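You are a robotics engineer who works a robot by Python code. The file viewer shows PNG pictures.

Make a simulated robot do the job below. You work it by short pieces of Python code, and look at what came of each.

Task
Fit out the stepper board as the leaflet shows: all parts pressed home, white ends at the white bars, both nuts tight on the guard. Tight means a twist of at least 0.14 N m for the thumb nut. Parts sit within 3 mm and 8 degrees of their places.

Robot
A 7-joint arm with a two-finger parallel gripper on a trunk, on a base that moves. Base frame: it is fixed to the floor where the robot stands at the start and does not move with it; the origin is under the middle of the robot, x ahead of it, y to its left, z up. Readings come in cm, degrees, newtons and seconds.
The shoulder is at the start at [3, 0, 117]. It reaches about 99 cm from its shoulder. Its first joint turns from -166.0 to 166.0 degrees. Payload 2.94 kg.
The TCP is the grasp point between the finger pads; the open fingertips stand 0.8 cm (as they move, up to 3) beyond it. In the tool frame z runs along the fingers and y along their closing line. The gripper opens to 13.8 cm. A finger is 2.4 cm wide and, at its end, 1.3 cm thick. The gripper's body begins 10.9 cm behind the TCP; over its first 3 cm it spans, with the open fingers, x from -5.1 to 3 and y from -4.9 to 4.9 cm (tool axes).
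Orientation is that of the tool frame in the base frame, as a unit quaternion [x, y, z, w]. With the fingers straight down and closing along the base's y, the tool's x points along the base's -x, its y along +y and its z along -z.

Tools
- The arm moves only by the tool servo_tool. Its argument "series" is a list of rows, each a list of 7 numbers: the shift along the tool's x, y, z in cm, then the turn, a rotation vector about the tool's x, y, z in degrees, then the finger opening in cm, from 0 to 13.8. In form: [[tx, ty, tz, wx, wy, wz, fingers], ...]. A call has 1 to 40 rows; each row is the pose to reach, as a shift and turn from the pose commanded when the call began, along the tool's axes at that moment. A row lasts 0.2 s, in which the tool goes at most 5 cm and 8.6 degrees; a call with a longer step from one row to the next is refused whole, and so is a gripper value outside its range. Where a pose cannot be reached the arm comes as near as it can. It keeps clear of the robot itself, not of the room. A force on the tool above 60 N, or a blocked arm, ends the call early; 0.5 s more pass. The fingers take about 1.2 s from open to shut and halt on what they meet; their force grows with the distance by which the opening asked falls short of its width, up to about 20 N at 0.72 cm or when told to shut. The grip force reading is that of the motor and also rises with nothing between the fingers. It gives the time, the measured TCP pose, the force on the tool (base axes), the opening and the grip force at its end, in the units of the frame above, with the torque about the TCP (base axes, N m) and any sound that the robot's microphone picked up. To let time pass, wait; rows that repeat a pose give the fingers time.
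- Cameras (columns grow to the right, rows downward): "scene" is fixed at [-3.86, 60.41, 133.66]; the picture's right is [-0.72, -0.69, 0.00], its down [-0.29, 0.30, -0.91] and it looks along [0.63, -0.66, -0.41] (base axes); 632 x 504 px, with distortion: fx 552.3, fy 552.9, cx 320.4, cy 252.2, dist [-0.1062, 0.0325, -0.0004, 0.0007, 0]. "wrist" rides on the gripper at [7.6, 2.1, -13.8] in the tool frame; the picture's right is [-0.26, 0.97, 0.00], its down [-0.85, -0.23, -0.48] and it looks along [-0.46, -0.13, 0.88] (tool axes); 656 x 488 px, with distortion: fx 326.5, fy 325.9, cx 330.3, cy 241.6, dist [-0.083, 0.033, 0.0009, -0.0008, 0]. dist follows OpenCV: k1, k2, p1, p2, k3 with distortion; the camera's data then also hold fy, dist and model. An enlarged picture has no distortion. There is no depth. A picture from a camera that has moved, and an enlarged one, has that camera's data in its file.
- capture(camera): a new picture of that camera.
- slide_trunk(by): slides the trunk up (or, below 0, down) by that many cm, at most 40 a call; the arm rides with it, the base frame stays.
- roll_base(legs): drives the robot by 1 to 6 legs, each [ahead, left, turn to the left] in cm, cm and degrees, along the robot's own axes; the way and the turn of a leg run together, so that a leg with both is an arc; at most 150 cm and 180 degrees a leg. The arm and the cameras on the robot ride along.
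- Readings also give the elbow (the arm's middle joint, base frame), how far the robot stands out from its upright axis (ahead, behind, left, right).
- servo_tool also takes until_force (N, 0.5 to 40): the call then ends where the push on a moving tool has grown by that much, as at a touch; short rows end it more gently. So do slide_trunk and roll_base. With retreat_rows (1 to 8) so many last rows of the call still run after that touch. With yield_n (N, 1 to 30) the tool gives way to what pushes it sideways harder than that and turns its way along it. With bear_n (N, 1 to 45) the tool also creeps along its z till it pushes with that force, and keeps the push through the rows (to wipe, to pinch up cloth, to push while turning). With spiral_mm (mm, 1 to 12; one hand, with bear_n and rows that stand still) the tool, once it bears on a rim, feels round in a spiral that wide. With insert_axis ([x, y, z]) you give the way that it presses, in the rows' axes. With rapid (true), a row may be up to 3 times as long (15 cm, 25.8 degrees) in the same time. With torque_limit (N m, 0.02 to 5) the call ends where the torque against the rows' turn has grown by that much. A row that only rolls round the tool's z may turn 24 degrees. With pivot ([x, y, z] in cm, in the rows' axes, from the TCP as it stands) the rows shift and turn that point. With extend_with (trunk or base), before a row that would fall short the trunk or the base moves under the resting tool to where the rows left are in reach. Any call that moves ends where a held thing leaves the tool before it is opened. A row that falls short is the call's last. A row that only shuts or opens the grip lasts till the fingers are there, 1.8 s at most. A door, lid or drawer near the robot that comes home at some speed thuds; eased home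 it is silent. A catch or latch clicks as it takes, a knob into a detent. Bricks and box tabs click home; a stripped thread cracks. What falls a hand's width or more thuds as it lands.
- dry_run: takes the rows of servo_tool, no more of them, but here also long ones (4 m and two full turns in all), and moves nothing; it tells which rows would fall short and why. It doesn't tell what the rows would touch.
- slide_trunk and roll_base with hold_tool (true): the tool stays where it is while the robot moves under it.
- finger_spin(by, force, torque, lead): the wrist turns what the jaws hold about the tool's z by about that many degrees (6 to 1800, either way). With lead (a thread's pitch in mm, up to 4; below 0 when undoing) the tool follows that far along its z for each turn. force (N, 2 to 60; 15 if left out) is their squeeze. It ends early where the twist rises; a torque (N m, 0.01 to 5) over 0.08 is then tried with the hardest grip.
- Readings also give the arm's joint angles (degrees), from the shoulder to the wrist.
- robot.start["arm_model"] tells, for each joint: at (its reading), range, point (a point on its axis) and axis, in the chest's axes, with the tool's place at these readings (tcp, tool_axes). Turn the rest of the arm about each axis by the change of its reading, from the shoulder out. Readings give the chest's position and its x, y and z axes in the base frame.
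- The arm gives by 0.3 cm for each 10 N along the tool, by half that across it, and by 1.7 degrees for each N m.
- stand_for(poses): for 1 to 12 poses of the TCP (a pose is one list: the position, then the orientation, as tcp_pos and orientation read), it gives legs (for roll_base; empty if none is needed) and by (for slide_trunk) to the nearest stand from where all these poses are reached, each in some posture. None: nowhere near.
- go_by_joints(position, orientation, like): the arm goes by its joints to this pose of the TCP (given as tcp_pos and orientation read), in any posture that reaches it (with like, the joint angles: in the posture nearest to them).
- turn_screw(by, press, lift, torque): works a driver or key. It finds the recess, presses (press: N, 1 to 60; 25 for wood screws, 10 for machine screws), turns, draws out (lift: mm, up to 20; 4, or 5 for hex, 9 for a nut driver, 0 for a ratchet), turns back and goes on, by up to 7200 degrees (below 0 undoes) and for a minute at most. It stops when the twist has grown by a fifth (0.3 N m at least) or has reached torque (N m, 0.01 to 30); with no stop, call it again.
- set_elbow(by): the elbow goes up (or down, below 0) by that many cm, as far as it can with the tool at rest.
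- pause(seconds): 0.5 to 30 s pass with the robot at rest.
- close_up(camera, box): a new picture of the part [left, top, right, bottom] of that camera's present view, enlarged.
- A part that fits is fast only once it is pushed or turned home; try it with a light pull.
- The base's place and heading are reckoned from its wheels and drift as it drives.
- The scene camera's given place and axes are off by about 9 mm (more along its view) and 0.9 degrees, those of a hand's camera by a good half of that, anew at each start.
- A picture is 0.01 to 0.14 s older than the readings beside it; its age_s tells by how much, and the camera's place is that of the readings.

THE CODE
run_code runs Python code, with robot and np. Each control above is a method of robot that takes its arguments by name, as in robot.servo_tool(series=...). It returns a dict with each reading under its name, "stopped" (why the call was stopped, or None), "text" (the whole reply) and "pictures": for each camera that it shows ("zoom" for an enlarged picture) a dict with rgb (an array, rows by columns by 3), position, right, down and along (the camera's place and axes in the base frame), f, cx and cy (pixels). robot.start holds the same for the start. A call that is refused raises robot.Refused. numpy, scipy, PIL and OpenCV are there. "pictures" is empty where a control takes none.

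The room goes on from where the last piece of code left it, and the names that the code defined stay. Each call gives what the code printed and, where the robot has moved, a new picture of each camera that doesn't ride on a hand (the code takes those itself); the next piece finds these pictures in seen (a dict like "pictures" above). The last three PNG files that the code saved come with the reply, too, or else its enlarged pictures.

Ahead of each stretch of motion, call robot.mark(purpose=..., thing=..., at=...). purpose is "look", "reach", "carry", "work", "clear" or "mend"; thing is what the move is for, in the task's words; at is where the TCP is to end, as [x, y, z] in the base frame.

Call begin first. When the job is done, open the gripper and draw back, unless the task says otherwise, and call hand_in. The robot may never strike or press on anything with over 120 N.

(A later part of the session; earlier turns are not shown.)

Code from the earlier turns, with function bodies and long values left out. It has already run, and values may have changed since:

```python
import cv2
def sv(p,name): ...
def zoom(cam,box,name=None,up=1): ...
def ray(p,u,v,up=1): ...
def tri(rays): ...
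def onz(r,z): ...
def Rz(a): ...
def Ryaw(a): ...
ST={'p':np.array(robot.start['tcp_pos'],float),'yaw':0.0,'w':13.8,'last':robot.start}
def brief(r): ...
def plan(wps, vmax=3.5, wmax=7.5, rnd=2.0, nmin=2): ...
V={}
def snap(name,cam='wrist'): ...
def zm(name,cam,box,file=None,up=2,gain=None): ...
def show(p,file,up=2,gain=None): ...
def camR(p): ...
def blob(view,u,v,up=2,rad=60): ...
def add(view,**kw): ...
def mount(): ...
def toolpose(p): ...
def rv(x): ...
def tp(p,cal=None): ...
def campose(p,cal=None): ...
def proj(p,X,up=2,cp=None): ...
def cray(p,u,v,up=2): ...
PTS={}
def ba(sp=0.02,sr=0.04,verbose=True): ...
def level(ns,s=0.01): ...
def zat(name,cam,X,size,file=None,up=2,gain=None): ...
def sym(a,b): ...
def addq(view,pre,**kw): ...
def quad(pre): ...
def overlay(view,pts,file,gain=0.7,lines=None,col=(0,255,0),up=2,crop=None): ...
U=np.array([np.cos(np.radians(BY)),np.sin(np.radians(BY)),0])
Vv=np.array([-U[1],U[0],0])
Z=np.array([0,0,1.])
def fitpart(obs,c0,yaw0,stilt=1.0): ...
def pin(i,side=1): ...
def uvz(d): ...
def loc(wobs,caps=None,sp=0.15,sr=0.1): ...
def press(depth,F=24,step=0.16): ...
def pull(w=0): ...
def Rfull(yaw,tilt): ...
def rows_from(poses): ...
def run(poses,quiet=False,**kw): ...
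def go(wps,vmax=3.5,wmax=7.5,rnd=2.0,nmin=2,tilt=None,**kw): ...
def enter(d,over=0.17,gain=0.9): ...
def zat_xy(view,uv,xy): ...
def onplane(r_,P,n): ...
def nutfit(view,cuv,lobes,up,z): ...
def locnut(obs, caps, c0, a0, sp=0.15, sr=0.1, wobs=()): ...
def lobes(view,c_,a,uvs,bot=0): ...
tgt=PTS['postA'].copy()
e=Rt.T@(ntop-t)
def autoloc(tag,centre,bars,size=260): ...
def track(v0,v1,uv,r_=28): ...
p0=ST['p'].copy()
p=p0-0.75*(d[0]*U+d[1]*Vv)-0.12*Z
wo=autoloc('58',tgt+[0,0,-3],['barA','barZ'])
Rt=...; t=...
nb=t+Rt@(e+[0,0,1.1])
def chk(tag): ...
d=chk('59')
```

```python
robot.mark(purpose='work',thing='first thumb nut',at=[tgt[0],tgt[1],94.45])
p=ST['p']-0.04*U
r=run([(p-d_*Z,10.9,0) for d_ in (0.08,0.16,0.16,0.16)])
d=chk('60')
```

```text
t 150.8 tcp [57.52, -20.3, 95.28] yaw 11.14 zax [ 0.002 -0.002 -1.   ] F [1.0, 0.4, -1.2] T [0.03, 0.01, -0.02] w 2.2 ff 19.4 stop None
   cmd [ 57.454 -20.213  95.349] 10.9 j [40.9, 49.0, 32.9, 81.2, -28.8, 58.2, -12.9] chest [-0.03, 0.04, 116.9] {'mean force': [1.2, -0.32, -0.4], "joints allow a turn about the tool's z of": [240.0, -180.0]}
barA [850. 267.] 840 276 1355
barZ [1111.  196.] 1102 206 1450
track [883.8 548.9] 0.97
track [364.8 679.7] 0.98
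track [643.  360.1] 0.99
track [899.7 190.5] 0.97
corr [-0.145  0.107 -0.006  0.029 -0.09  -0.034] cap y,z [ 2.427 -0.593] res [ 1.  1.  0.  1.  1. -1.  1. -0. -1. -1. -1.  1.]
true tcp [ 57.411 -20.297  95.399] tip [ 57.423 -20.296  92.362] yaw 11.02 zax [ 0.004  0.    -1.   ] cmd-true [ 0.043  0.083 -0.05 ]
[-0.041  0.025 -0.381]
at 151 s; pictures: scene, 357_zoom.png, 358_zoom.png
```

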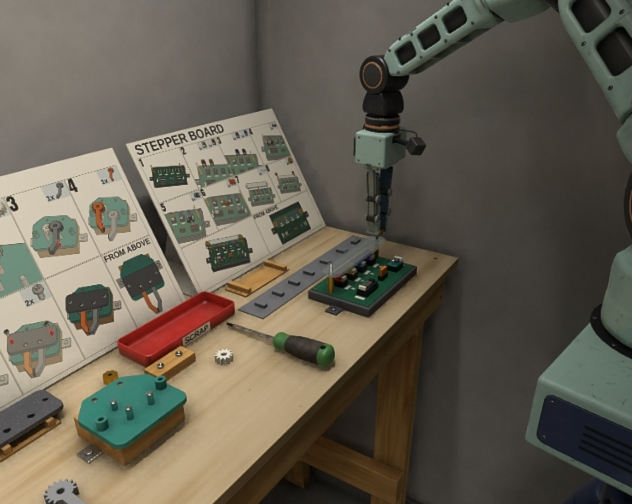

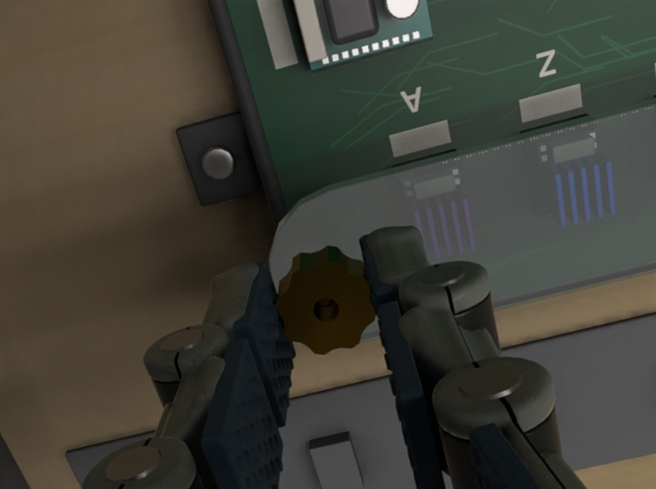

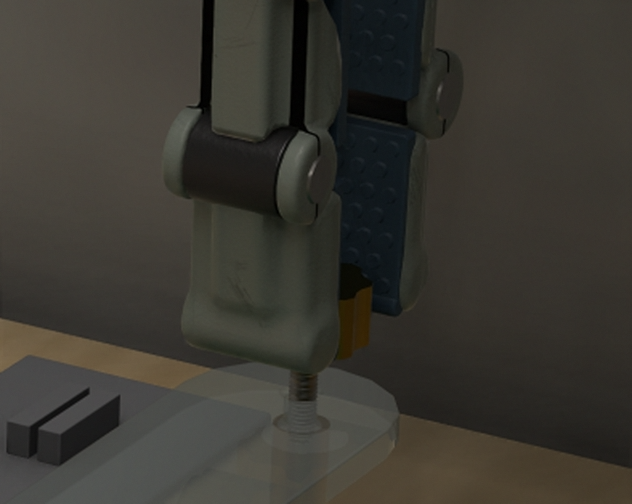

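```python
p=ST['p']+0.02*U
r=run([(p-d_*Z,10.9,0) for d_ in np.arange(0.12,1.21,0.12)],until_force=4)
d=chk('61'); show(V['G61'],'a.png',1,0.6)
```

```text
t 152.7 tcp [57.61, -20.29, 94.62] yaw 11.14 zax [ 0.002 -0.002 -1.   ] F [-0.5, -0.9, 0.7] T [0.0, -0.01, 0.01] w 2.2 ff 20.1 stop stopped in row 7: the force on the tool changed by as much as was asked; the commanded pose now lies on the row's line, as far along as the tool got
   cmd [ 57.473 -20.21   94.149] 10.9 j [40.6, 49.6, 32.4, 81.1, -29.0, 57.6, -12.8] chest [-0.04, 0.04, 116.9] {"joints allow a turn about the tool's z of": [240.0, -180.0], 'stopped in row 7': "the force on the tool changed by as much as was asked; the commanded pose now lies on the row's line, as far along as the tool got"}
barA [854. 261.] 855 273 1428
barZ [1123.  188.] 1125 200 1541
track [888.7 539. ] 0.97
track [368.7 670.1] 0.96
track [637.  435.7] 0.99
track [893.5 262.2] 0.96
corr [-0.192 -0.045  0.002  0.031 -0.113 -0.066] cap y,z [ 2.431 -0.593] res [ 1.  1.  0.  1.  2. -1.  1. -1. -1. -2. -1.  1.]
true tcp [ 57.462 -20.331  94.707] tip [ 57.475 -20.335  91.67 ] yaw 11.10 zax [ 0.004 -0.002 -1.   ] cmd-true [ 0.011  0.121 -0.557]
[ 0.003 -0.025 -1.074]
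at 153 s; pictures: scene, a.png
```

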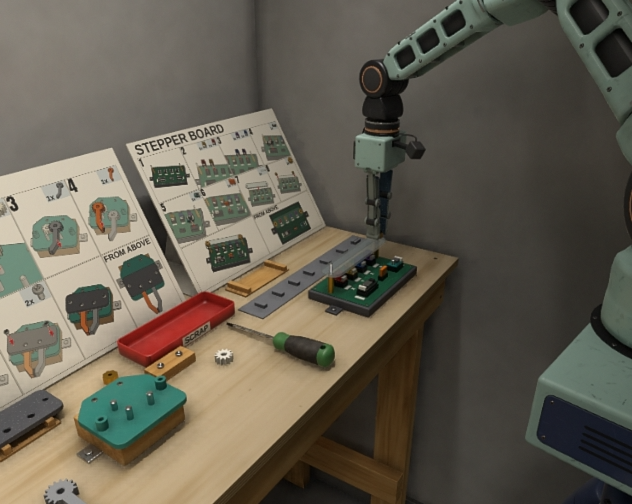

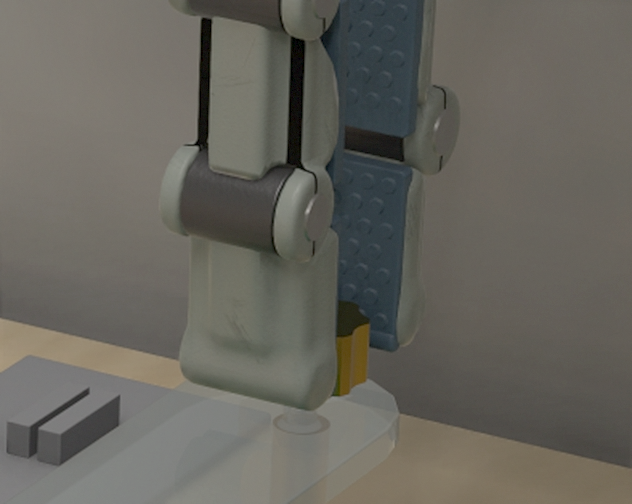

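```python
ST['p'][2]=94.68
r=robot.finger_spin(by=360,lead=0.8,torque=0.2); ST['last']=r; print(r['text'])
snap('WF62'); print(toolpose(V['WF62'])[0])
zat('G62','scene',tgt+[0,0,1.2],56,'a.png',gain=0.6); zat('W62b','wrist',tgt+[0,0,0],130,'b.png',up=1,gain=0.6)
```

```text
t: 164.3
tcp_pos: [57.59, -20.32, 94.57]
orientation: [0.995, 0.095, 0.0, -0.001]
wrist_force: [0.3, -0.3, -0.7]
mean force: [0.11, 0.3, -0.38]
ft_torque: [0.05, 0.02, 0.0]
width: 3.28
finger_force: 0.2
joint angles: [5.0, 47.9, -24.7, 80.9, 22.0, 56.0, 134.3]
elbow: [31.64, -3.84, 138.62]
trunk travel left (down, up): [-39.0, 6.4]
robot x, y, heading: [-0.08, 0.28, -0.1]
stands out: [67.4, 28.3, 28.3, 28.3]
chest position: [-0.05, 0.02, 116.89]
chest axes: [[1.0, 0.0, 0.0001], [0.0, 1.0, 0.0002], [-0.0001, -0.0002, 1.0]]
fingers rolled: 360.0
strokes: 3
[ 57.351 -20.255  94.671]
at 164 s; pictures: scene, a.png, b.png
```

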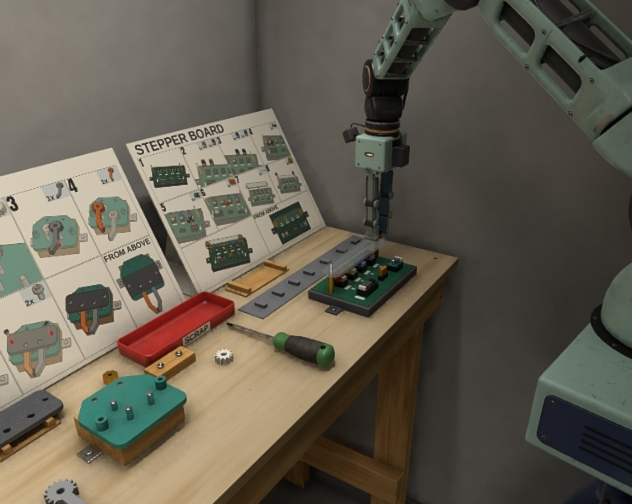

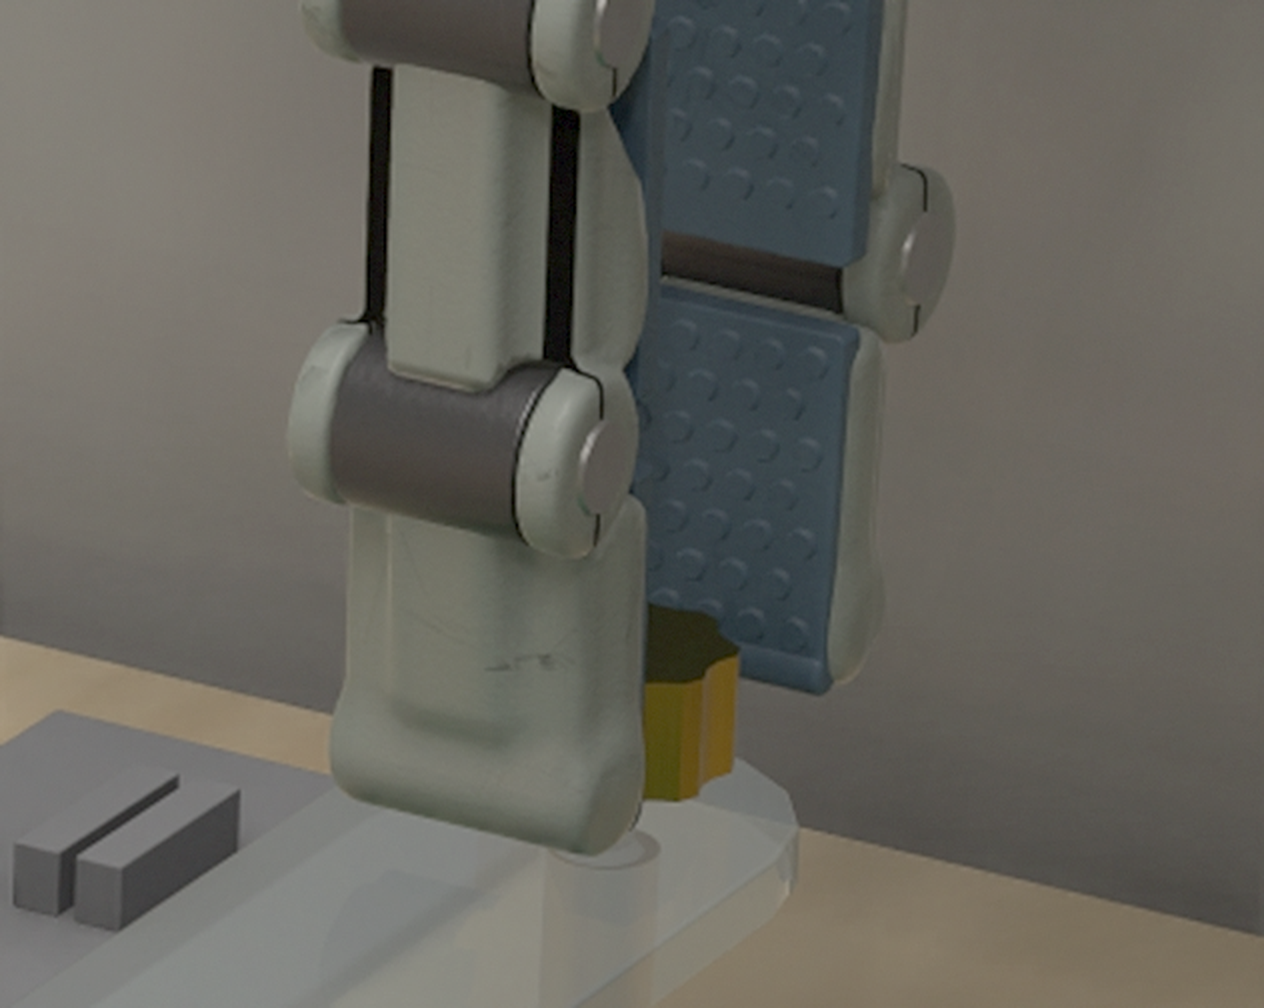

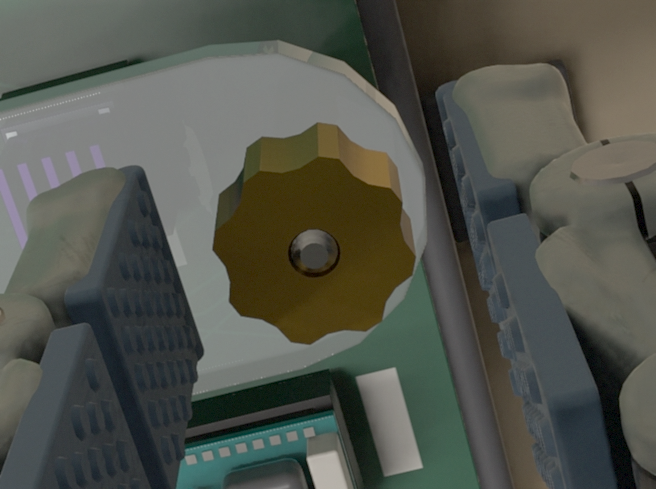

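```python
r=robot.finger_spin(by=1440,lead=0.8,torque=0.2); ST['last']=r; print(r['text'])
snap('WF63'); print(toolpose(V['WF63'])[0])
zat('G63','scene',tgt+[0,0,1.2],56,'a.png',gain=0.6); zat('W63b','wrist',tgt+[0,0,0],130,'b.png',up=1,gain=0.6)
```

```text
t: 216.5
tcp_pos: [57.49, -20.52, 94.33]
orientation: [0.928, 0.373, 0.008, -0.005]
wrist_force: [-0.4, -0.4, 0.1]
mean force: [0.02, 0.06, -0.22]
ft_torque: [0.01, 0.03, 0.02]
width: 3.28
finger_force: 0.0
joint angles: [4.1, 48.3, -26.6, 81.4, 24.9, 55.9, 99.0]
elbow: [31.74, -3.53, 138.5]
trunk travel left (down, up): [-38.9, 6.4]
robot x, y, heading: [-0.08, 0.28, -0.1]
stands out: [66.2, 28.3, 28.3, 28.3]
chest position: [-0.04, 0.04, 116.89]
chest axes: [[1.0, 0.0, 0.0], [0.0, 1.0, 0.0], [0.0, 0.0, 1.0]]
fingers rolled: 1084.0
strokes: 9
stopped: the twist at the wrist rose to the torque asked for
[ 57.354 -20.319  94.367]
at 217 s; pictures: scene, a.png, b.png
```

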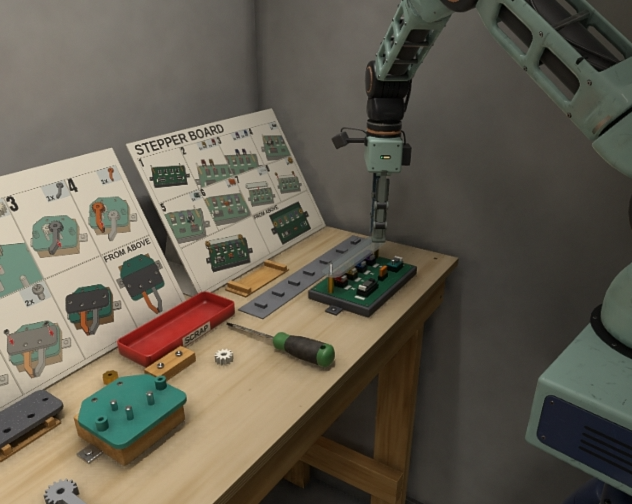

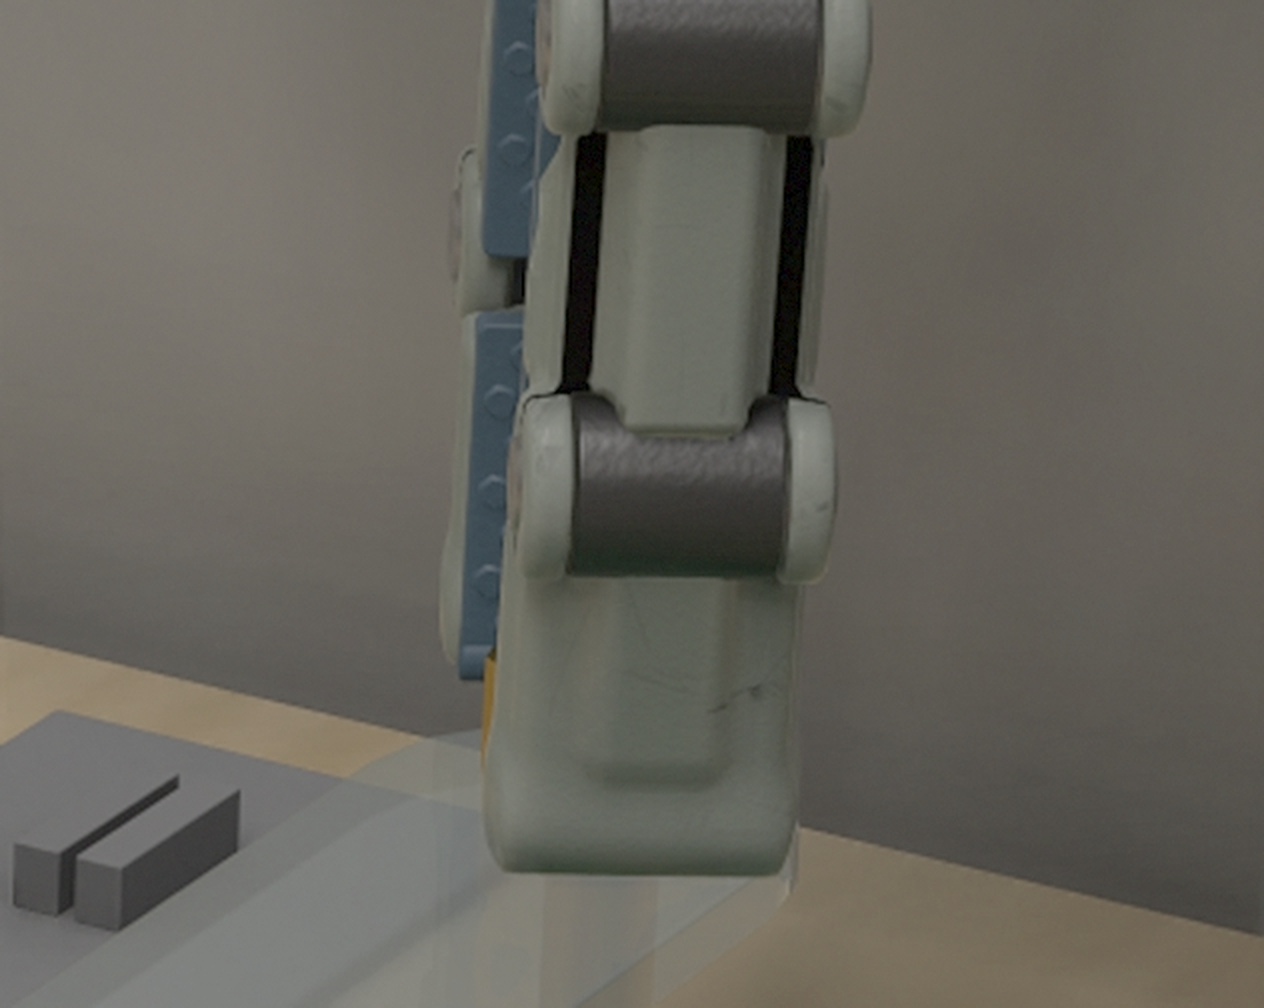

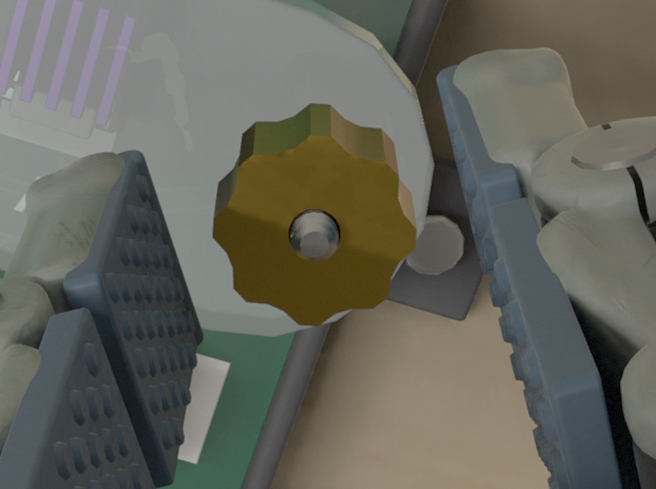

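```python
def sync(view):
    t,Rt=toolpose(V[view]); zt=-Rt[:,2]; ax=np.cross(Z,zt); tilt=np.degrees(ax); R_=rv(tilt).T@Rt
    yaw=np.degrees(np.arctan2(-R_[1,0],-R_[0,0]))
    if yaw>150: yaw-=360
    ST.update(p=t.copy(),yaw=float(yaw),tilt=tilt,w=ST['last']['width']); print(ST['p'],ST['yaw'],ST['tilt'])
sync('WF63')
n2,a2=nutfit('N2',(563,356),[(610,285),(677,311),(677,357),(612,409),(518,429),(448,405),(450,352),(517,302)],2,85.88)
p=ST['p'].copy(); y0=ST['yaw']
robot.mark(purpose='clear',thing='first thumb nut',at=[p[0],p[1],97.5])
robot.mark(purpose='reach',thing='second thumb nut',at=[n2[0],n2[1],88.2])
q=n2.copy()
r=go([((p[0],p[1],96.0),y0,3.28),((p[0],p[1],98.0),y0+3,3.28),((q[0],q[1],96.0),-40,3.0),((q[0],q[1],90.1),-34,3.0)],vmax=3.8,wmax=8,rnd=2.2,tilt=[0,0,0])
snap('WF64'); print(toolpose(V['WF64']),r['elbow'])
zat('G64','scene',n2+[0,0,2.0],84,'a.png',gain=0.7)
zat('W64a','wrist',n2,180,'b.png',gain=0.8)
zat('G64c','scene',tgt+[0,0,-1],40,'c.png',up=1,gain=0.6)
```

```text
[ 57.354 -20.319  94.367] -136.0640831518087 [ 0.714 -0.599  0.   ]
hole [60.916 35.12  85.88 ] mean [60.913 35.113 85.88 ] R [1.088 1.07  1.061 1.078 1.095 1.098 1.085 1.1  ] lobe angle -4.0
t 220.8 tcp [61.17, 35.19, 90.1] yaw -34.08 zax [-0.006 -0.    -1.   ] F [-0.3, -0.4, -0.8] T [0.01, 0.0, -0.02] w 3.03 ff 0.1 stop None
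   cmd [60.916 35.12  90.1  ] -34.0 j [-32.4, 67.4, -3.7, 45.3, 4.0, 67.7, 63.6] chest [-0.05, 0.03, 116.89] {"joints allow a turn about the tool's z of": [120.0, -250.0]}
(array([61.144, 34.944, 90.116]), array([[-0.829,  0.56 , -0.005],
       [ 0.56 ,  0.829,  0.002],
       [ 0.006, -0.001, -1.   ]])) [32.21, 18.21, 127.69]
at 221 s; pictures: scene, a.png, b.png, c.png
```

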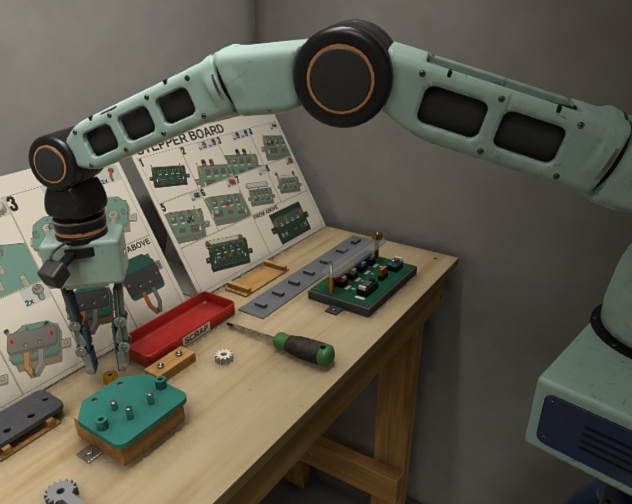

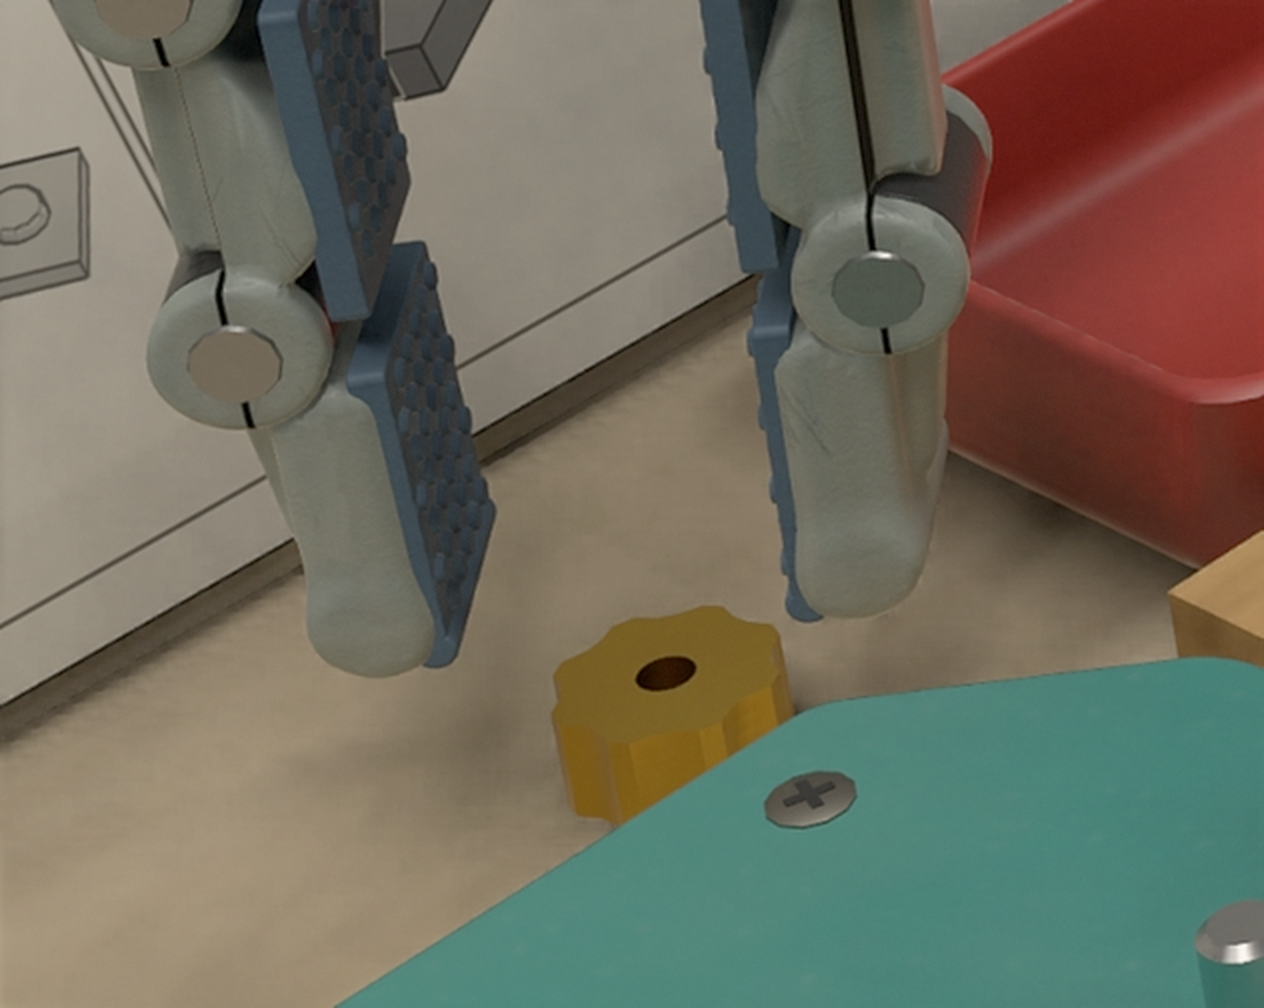

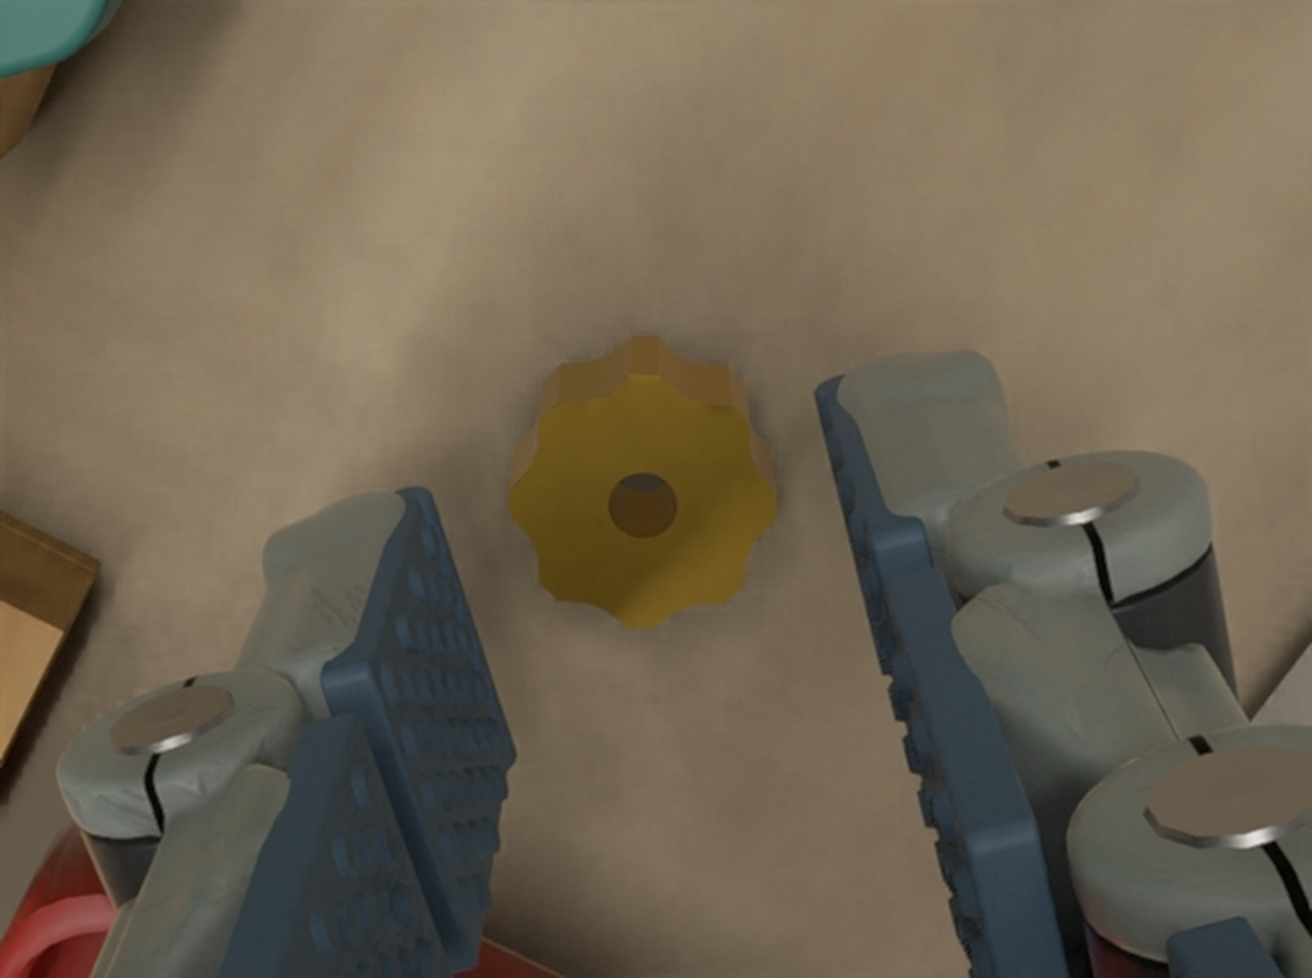

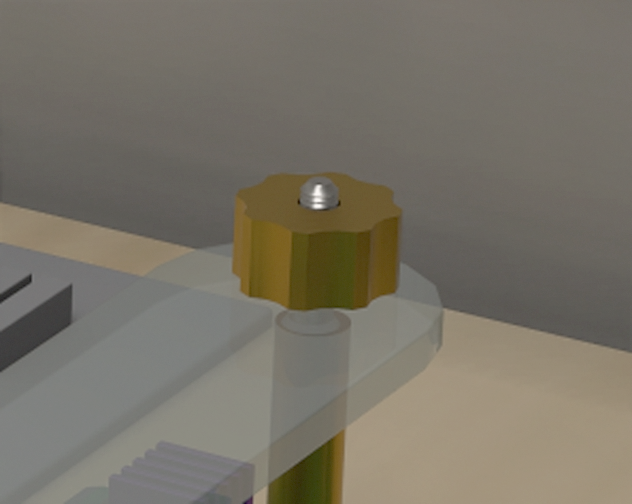

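```python
import inspect
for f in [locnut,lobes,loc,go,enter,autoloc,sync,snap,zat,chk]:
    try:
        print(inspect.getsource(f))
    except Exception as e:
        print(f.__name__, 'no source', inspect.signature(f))
print(ST['p'],ST['yaw'],ST['w'],n2,a2)
print({k:np.round(v,2) for k,v in PTS.items()})
```

```text
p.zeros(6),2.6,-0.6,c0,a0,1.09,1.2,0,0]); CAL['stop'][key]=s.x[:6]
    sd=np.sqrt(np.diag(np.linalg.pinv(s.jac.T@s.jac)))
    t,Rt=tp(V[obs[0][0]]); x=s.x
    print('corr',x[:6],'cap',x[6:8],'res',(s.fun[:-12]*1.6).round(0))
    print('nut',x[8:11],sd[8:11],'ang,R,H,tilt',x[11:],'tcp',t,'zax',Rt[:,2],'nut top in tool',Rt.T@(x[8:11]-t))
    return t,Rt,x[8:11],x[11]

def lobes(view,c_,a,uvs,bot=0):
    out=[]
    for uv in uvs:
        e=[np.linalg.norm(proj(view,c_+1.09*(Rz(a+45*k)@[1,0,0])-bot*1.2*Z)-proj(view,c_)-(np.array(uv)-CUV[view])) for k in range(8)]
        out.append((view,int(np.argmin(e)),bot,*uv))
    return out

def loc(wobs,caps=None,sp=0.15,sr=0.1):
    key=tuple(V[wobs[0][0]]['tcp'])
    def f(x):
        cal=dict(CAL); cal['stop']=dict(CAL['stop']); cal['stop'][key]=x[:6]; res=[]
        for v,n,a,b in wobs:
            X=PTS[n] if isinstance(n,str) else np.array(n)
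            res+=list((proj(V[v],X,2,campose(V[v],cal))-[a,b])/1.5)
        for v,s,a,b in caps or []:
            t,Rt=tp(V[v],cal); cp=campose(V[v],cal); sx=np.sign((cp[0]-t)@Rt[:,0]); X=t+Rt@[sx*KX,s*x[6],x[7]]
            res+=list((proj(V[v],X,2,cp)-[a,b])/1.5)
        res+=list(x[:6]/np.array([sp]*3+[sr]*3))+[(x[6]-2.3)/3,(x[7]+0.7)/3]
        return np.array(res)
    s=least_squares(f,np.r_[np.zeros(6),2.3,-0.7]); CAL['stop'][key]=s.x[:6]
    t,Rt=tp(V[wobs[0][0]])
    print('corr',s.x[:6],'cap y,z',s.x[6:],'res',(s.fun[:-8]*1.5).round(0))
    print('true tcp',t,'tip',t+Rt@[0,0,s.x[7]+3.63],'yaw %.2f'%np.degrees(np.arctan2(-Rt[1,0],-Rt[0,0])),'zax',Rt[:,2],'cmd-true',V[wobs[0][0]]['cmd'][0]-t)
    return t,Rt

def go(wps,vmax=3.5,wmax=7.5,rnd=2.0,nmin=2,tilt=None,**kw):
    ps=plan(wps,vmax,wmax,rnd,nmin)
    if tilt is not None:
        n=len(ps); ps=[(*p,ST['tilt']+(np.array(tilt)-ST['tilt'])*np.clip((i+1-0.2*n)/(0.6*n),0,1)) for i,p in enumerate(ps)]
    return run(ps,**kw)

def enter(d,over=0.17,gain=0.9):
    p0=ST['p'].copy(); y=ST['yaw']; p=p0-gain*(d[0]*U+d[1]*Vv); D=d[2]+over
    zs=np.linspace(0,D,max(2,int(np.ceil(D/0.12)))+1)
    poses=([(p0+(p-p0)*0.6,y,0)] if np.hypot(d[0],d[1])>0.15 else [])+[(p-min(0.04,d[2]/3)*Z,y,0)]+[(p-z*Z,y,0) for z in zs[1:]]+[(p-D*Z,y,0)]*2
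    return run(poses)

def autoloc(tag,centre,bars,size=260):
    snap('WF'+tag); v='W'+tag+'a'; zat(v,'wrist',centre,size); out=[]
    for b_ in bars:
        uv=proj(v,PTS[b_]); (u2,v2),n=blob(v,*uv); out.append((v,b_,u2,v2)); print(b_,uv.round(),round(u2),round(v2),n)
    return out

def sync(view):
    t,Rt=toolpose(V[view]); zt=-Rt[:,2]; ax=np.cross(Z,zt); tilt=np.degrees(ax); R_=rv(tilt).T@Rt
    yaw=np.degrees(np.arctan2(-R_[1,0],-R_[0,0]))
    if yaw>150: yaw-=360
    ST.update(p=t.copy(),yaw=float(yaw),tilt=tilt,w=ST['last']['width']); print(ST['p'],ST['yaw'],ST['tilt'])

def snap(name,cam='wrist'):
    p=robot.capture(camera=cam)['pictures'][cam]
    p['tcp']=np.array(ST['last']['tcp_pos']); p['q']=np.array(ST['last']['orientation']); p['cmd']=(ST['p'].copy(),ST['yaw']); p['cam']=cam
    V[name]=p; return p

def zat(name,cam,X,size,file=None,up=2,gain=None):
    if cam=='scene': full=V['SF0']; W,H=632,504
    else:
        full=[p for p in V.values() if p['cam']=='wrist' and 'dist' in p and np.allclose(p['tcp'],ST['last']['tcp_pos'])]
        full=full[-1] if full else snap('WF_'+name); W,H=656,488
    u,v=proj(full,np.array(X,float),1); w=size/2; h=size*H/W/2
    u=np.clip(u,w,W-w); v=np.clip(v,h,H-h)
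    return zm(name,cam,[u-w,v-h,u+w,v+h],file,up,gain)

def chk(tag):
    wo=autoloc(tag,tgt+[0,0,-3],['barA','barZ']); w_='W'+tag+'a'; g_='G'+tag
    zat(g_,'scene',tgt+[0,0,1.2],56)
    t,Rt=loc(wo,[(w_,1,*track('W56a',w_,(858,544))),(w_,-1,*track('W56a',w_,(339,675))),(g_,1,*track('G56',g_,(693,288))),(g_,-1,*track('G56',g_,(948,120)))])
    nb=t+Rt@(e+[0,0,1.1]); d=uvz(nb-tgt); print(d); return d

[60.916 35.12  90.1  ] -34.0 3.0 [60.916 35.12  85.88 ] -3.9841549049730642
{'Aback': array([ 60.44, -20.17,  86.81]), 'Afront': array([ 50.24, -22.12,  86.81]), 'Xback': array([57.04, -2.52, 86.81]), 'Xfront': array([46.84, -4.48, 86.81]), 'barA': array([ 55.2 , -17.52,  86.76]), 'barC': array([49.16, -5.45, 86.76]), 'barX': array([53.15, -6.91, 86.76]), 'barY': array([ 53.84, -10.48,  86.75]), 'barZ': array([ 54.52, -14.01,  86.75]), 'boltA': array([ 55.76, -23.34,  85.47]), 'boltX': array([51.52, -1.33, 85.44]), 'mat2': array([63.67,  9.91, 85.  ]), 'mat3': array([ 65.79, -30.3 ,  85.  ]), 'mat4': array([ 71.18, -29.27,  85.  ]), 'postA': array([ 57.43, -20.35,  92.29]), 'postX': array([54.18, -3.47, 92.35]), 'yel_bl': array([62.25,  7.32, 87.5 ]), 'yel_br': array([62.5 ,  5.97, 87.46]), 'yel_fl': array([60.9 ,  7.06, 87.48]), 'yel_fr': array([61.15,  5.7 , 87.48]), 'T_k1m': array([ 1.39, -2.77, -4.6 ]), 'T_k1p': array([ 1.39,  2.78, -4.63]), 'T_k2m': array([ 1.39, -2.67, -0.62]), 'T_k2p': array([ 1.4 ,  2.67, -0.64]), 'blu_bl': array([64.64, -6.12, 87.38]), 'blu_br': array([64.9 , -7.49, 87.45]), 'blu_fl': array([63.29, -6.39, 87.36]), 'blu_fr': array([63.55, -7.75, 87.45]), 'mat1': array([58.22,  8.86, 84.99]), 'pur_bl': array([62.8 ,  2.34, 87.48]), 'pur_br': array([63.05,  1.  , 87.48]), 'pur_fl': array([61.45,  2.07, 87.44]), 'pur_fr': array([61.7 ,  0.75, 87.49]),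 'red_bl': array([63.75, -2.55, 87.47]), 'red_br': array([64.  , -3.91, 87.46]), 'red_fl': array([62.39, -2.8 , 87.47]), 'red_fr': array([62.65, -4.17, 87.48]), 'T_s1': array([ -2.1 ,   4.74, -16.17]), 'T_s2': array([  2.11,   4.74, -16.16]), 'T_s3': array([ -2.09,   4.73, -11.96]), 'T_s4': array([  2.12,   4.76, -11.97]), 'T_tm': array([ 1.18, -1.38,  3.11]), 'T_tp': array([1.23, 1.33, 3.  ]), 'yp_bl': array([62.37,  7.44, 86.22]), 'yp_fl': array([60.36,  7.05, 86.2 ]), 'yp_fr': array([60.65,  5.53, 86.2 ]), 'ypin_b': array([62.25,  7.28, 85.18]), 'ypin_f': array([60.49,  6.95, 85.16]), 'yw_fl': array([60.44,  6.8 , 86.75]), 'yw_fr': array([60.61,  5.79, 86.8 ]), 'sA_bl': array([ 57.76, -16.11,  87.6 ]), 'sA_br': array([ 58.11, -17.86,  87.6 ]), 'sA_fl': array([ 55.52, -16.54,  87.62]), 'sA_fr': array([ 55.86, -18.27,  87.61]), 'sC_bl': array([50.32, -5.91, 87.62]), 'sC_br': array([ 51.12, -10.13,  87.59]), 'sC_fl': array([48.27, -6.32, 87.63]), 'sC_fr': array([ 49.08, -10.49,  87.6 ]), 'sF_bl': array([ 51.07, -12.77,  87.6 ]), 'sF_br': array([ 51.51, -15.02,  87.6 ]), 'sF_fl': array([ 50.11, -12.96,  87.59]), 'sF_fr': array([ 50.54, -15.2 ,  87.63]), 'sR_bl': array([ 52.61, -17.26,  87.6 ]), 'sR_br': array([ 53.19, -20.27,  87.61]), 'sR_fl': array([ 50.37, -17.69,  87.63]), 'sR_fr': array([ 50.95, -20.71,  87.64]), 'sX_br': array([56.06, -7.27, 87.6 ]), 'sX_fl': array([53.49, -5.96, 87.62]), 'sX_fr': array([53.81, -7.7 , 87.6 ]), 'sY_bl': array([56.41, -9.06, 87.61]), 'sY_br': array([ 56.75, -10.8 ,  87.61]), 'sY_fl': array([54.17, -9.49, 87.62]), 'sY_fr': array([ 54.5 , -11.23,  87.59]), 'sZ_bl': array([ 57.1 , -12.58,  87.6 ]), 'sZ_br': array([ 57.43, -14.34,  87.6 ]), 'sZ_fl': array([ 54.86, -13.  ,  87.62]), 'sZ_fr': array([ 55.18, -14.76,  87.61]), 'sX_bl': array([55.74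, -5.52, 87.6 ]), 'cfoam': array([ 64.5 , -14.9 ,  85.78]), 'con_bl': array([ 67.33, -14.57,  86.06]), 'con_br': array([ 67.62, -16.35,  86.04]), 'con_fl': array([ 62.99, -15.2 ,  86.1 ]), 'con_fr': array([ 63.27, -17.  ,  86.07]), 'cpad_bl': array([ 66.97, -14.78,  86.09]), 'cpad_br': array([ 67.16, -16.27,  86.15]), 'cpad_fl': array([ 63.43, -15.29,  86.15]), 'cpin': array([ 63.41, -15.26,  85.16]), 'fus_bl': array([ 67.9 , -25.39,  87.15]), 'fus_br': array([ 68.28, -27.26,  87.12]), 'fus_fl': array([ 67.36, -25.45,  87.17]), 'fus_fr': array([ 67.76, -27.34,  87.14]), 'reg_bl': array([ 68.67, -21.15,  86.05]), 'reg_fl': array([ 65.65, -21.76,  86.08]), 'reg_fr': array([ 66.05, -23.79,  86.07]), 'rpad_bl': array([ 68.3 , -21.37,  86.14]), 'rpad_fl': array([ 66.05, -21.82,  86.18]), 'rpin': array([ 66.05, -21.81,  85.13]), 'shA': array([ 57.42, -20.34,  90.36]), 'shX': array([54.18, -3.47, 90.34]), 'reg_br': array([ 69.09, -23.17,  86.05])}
at 221 s; pictures: none, as the robot has not moved
```

```python
CUV={'G64':np.array((665,673)),'W64a':np.array((643,505))}
caps=[('G64',1,235,365),('G64',-1,877,292),('W64a',1,1071,489),('W64a',-1,173,716)]
obs=[(v,None,0,*CUV[v]) for v in CUV]+lobes('W64a',n2,a2,[(645,375),(739,412),(777,505),(735,596),(640,629),(545,592),(509,500),(549,411)])
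t,Rt,nc,na=locnut(obs,caps,n2,a2)
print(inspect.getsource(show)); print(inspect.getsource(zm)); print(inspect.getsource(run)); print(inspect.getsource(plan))
show('G64','a.png'); show('W64a','b.png')
```

```text
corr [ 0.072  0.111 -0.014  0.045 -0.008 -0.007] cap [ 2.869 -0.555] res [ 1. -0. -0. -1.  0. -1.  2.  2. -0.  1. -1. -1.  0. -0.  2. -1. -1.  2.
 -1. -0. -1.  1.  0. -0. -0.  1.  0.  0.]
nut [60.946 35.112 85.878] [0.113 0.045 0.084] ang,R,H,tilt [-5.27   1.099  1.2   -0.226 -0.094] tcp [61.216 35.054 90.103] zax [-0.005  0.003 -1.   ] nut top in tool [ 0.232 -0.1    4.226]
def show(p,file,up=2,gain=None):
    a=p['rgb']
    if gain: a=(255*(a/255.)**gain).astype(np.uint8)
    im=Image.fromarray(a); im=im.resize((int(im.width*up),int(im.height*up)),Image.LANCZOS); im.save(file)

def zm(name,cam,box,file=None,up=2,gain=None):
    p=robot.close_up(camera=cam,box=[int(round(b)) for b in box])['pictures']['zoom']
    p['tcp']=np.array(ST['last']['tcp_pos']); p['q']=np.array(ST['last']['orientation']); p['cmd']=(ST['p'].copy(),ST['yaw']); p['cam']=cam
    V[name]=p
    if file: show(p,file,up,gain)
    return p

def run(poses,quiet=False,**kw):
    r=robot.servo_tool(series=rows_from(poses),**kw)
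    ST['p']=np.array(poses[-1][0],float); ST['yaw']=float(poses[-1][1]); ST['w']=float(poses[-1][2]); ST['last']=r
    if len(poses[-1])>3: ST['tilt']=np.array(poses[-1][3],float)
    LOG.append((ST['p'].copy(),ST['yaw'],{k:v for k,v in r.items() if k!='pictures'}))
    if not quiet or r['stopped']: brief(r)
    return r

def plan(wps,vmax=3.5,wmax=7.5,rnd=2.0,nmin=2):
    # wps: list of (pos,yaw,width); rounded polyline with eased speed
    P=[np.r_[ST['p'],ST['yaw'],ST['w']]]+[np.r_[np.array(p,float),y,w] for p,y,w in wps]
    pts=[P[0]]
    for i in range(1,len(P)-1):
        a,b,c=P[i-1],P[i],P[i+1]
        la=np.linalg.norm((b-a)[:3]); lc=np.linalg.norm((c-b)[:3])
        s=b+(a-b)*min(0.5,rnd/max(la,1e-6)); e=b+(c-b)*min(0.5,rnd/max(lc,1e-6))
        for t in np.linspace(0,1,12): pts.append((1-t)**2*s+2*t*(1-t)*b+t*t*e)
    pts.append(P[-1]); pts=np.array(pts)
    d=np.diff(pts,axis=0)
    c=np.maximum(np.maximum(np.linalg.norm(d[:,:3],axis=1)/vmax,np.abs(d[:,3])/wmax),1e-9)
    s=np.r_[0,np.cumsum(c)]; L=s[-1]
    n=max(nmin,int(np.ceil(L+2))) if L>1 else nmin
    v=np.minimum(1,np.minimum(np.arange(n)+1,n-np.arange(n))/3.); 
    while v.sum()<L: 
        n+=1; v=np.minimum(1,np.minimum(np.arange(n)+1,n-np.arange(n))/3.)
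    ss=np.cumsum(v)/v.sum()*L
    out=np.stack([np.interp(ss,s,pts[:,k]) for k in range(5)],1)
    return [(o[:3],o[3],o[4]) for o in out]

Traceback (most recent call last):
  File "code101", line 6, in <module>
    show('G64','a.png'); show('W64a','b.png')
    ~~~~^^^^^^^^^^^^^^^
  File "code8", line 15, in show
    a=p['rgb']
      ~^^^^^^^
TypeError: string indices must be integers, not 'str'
at 221 s; pictures: none, as the robot has not moved
```

```python
n2=nc.copy(); a2=na
ST['p']=t.copy()
p=n2+2.36*Z
robot.mark(purpose='reach',thing='second thumb nut',at=[float(x) for x in p])
go([(p+1.0*Z,-34,3.0),(p,-34,3.0)],vmax=0.6,rnd=0.3,nmin=3)
snap('WF65'); zat('W65a','wrist',n2,110,'b.png'); zat('G65','scene',n2+[0,0,1.5],110,'a.png')
print(toolpose(V['WF65']))
print(V['G64']['f'],V['W64a']['f'],V['G65']['f'],V['W65a']['f'])
```

```text
t 222.3 tcp [61.0, 35.25, 88.19] yaw -33.97 zax [-0.008  0.    -1.   ] F [0.5, -0.2, -0.8] T [0.0, 0.0, -0.04] w 3.03 ff 0.0 stop None
   cmd [60.946 35.112 88.238] -34.0 j [-32.6, 68.4, -3.7, 46.5, 4.0, 65.6, 63.6] chest [-0.04, 0.04, 116.89] {"joints allow a turn about the tool's z of": [120.0, -250.0]}
(array([60.907, 35.05 , 88.175]), array([[-0.828,  0.561, -0.008],
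       [ 0.561,  0.828,  0.002],
       [ 0.008, -0.003, -1.   ]]))
3895.0 1170.0 2969.5 1929.7
at 222 s; pictures: scene, b.png, a.png
```

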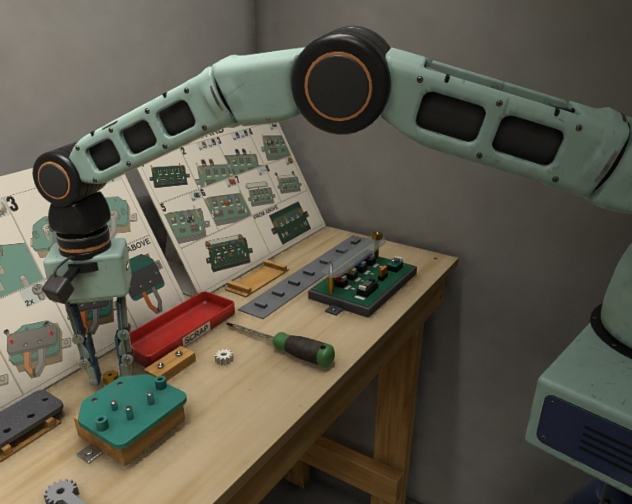

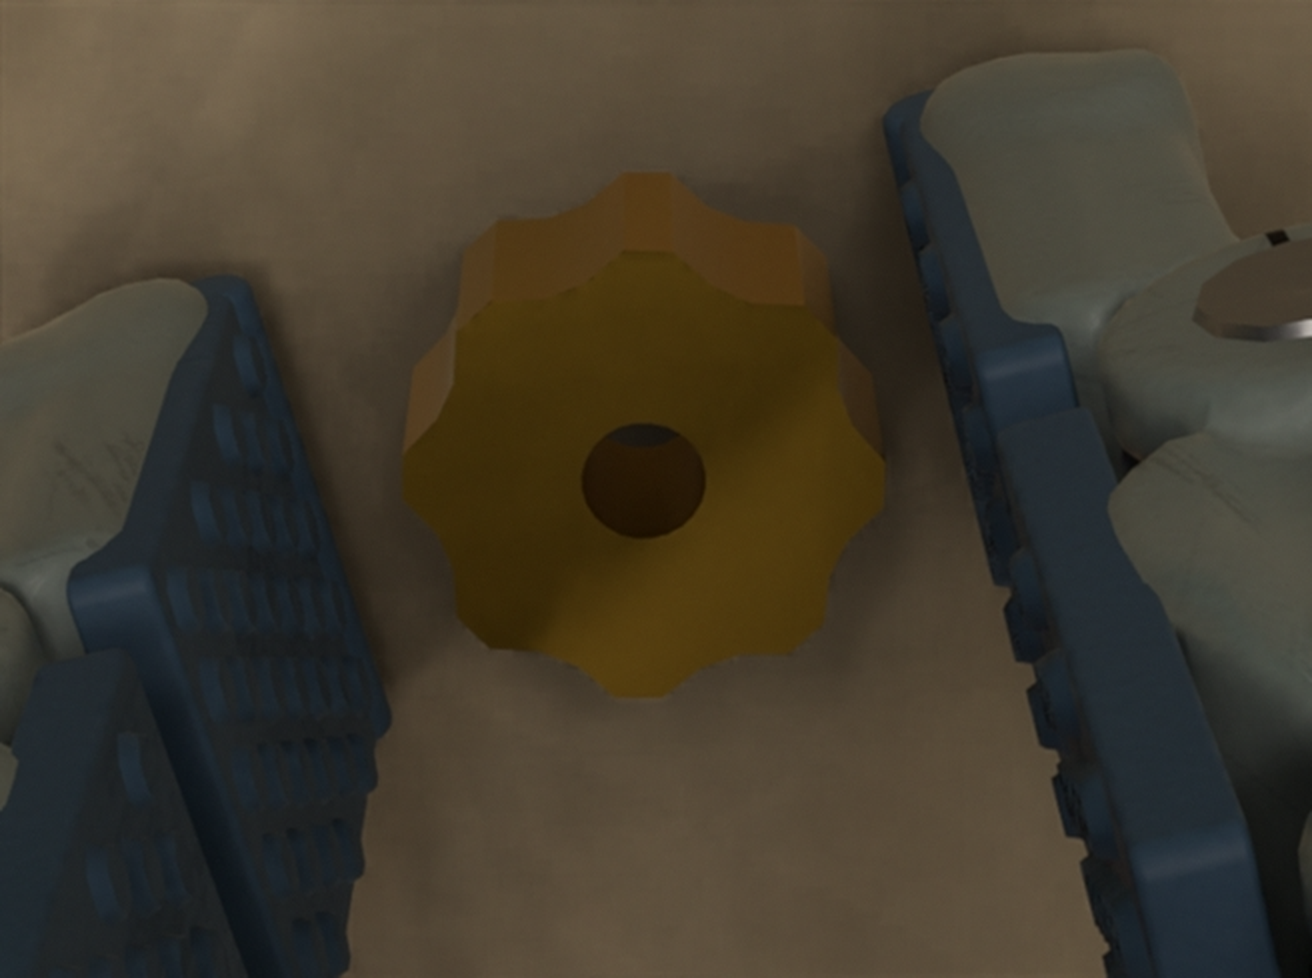

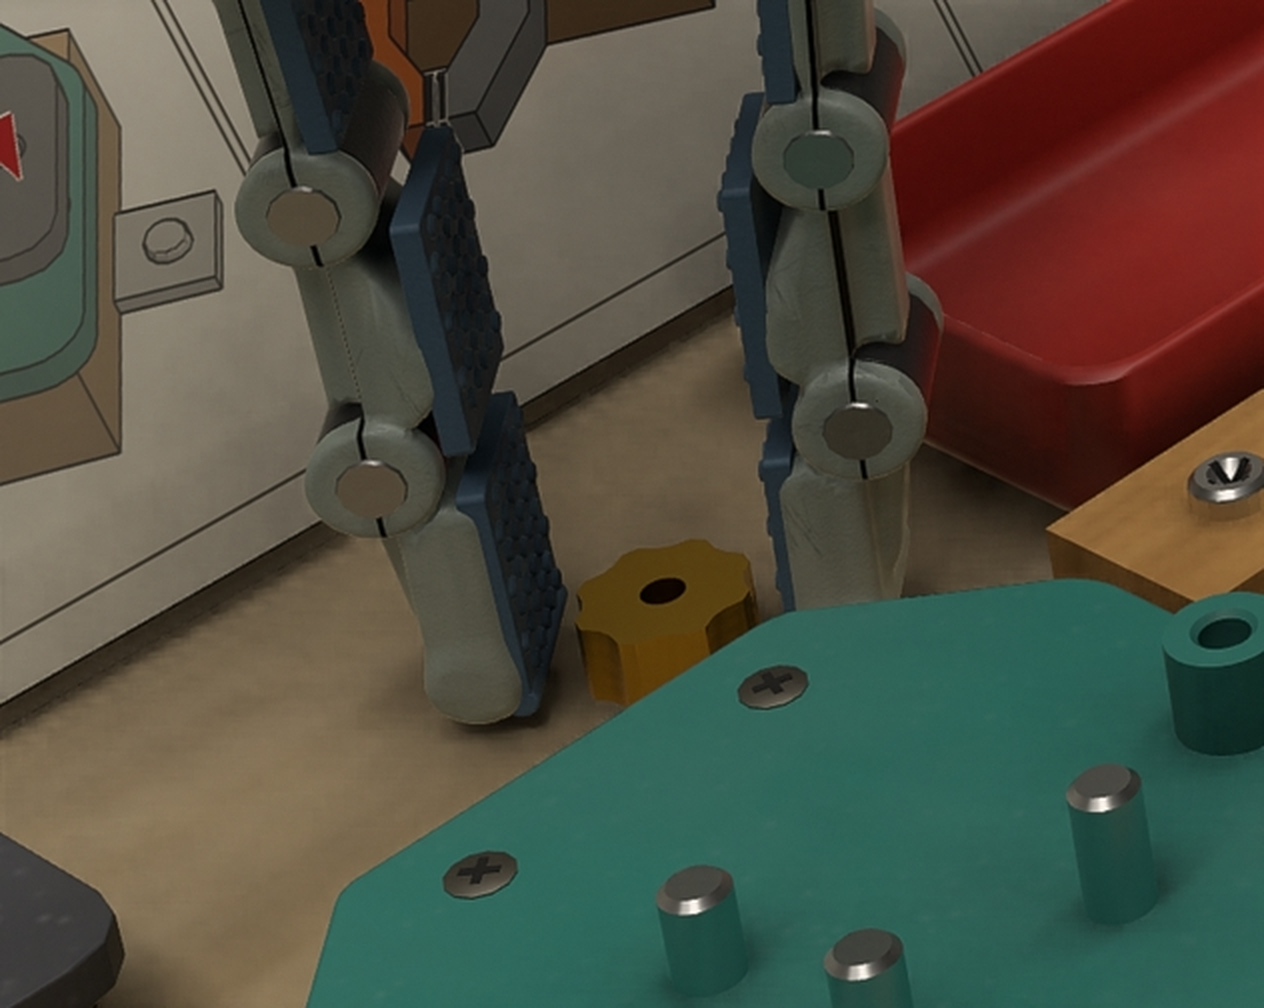

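```python
zat('W65b','wrist',n2+[0,0,1],190,'b.png')
print(e)
```

```text
[ 0.048 -0.026  2.35 ]
at 222 s; pictures: b.png
```

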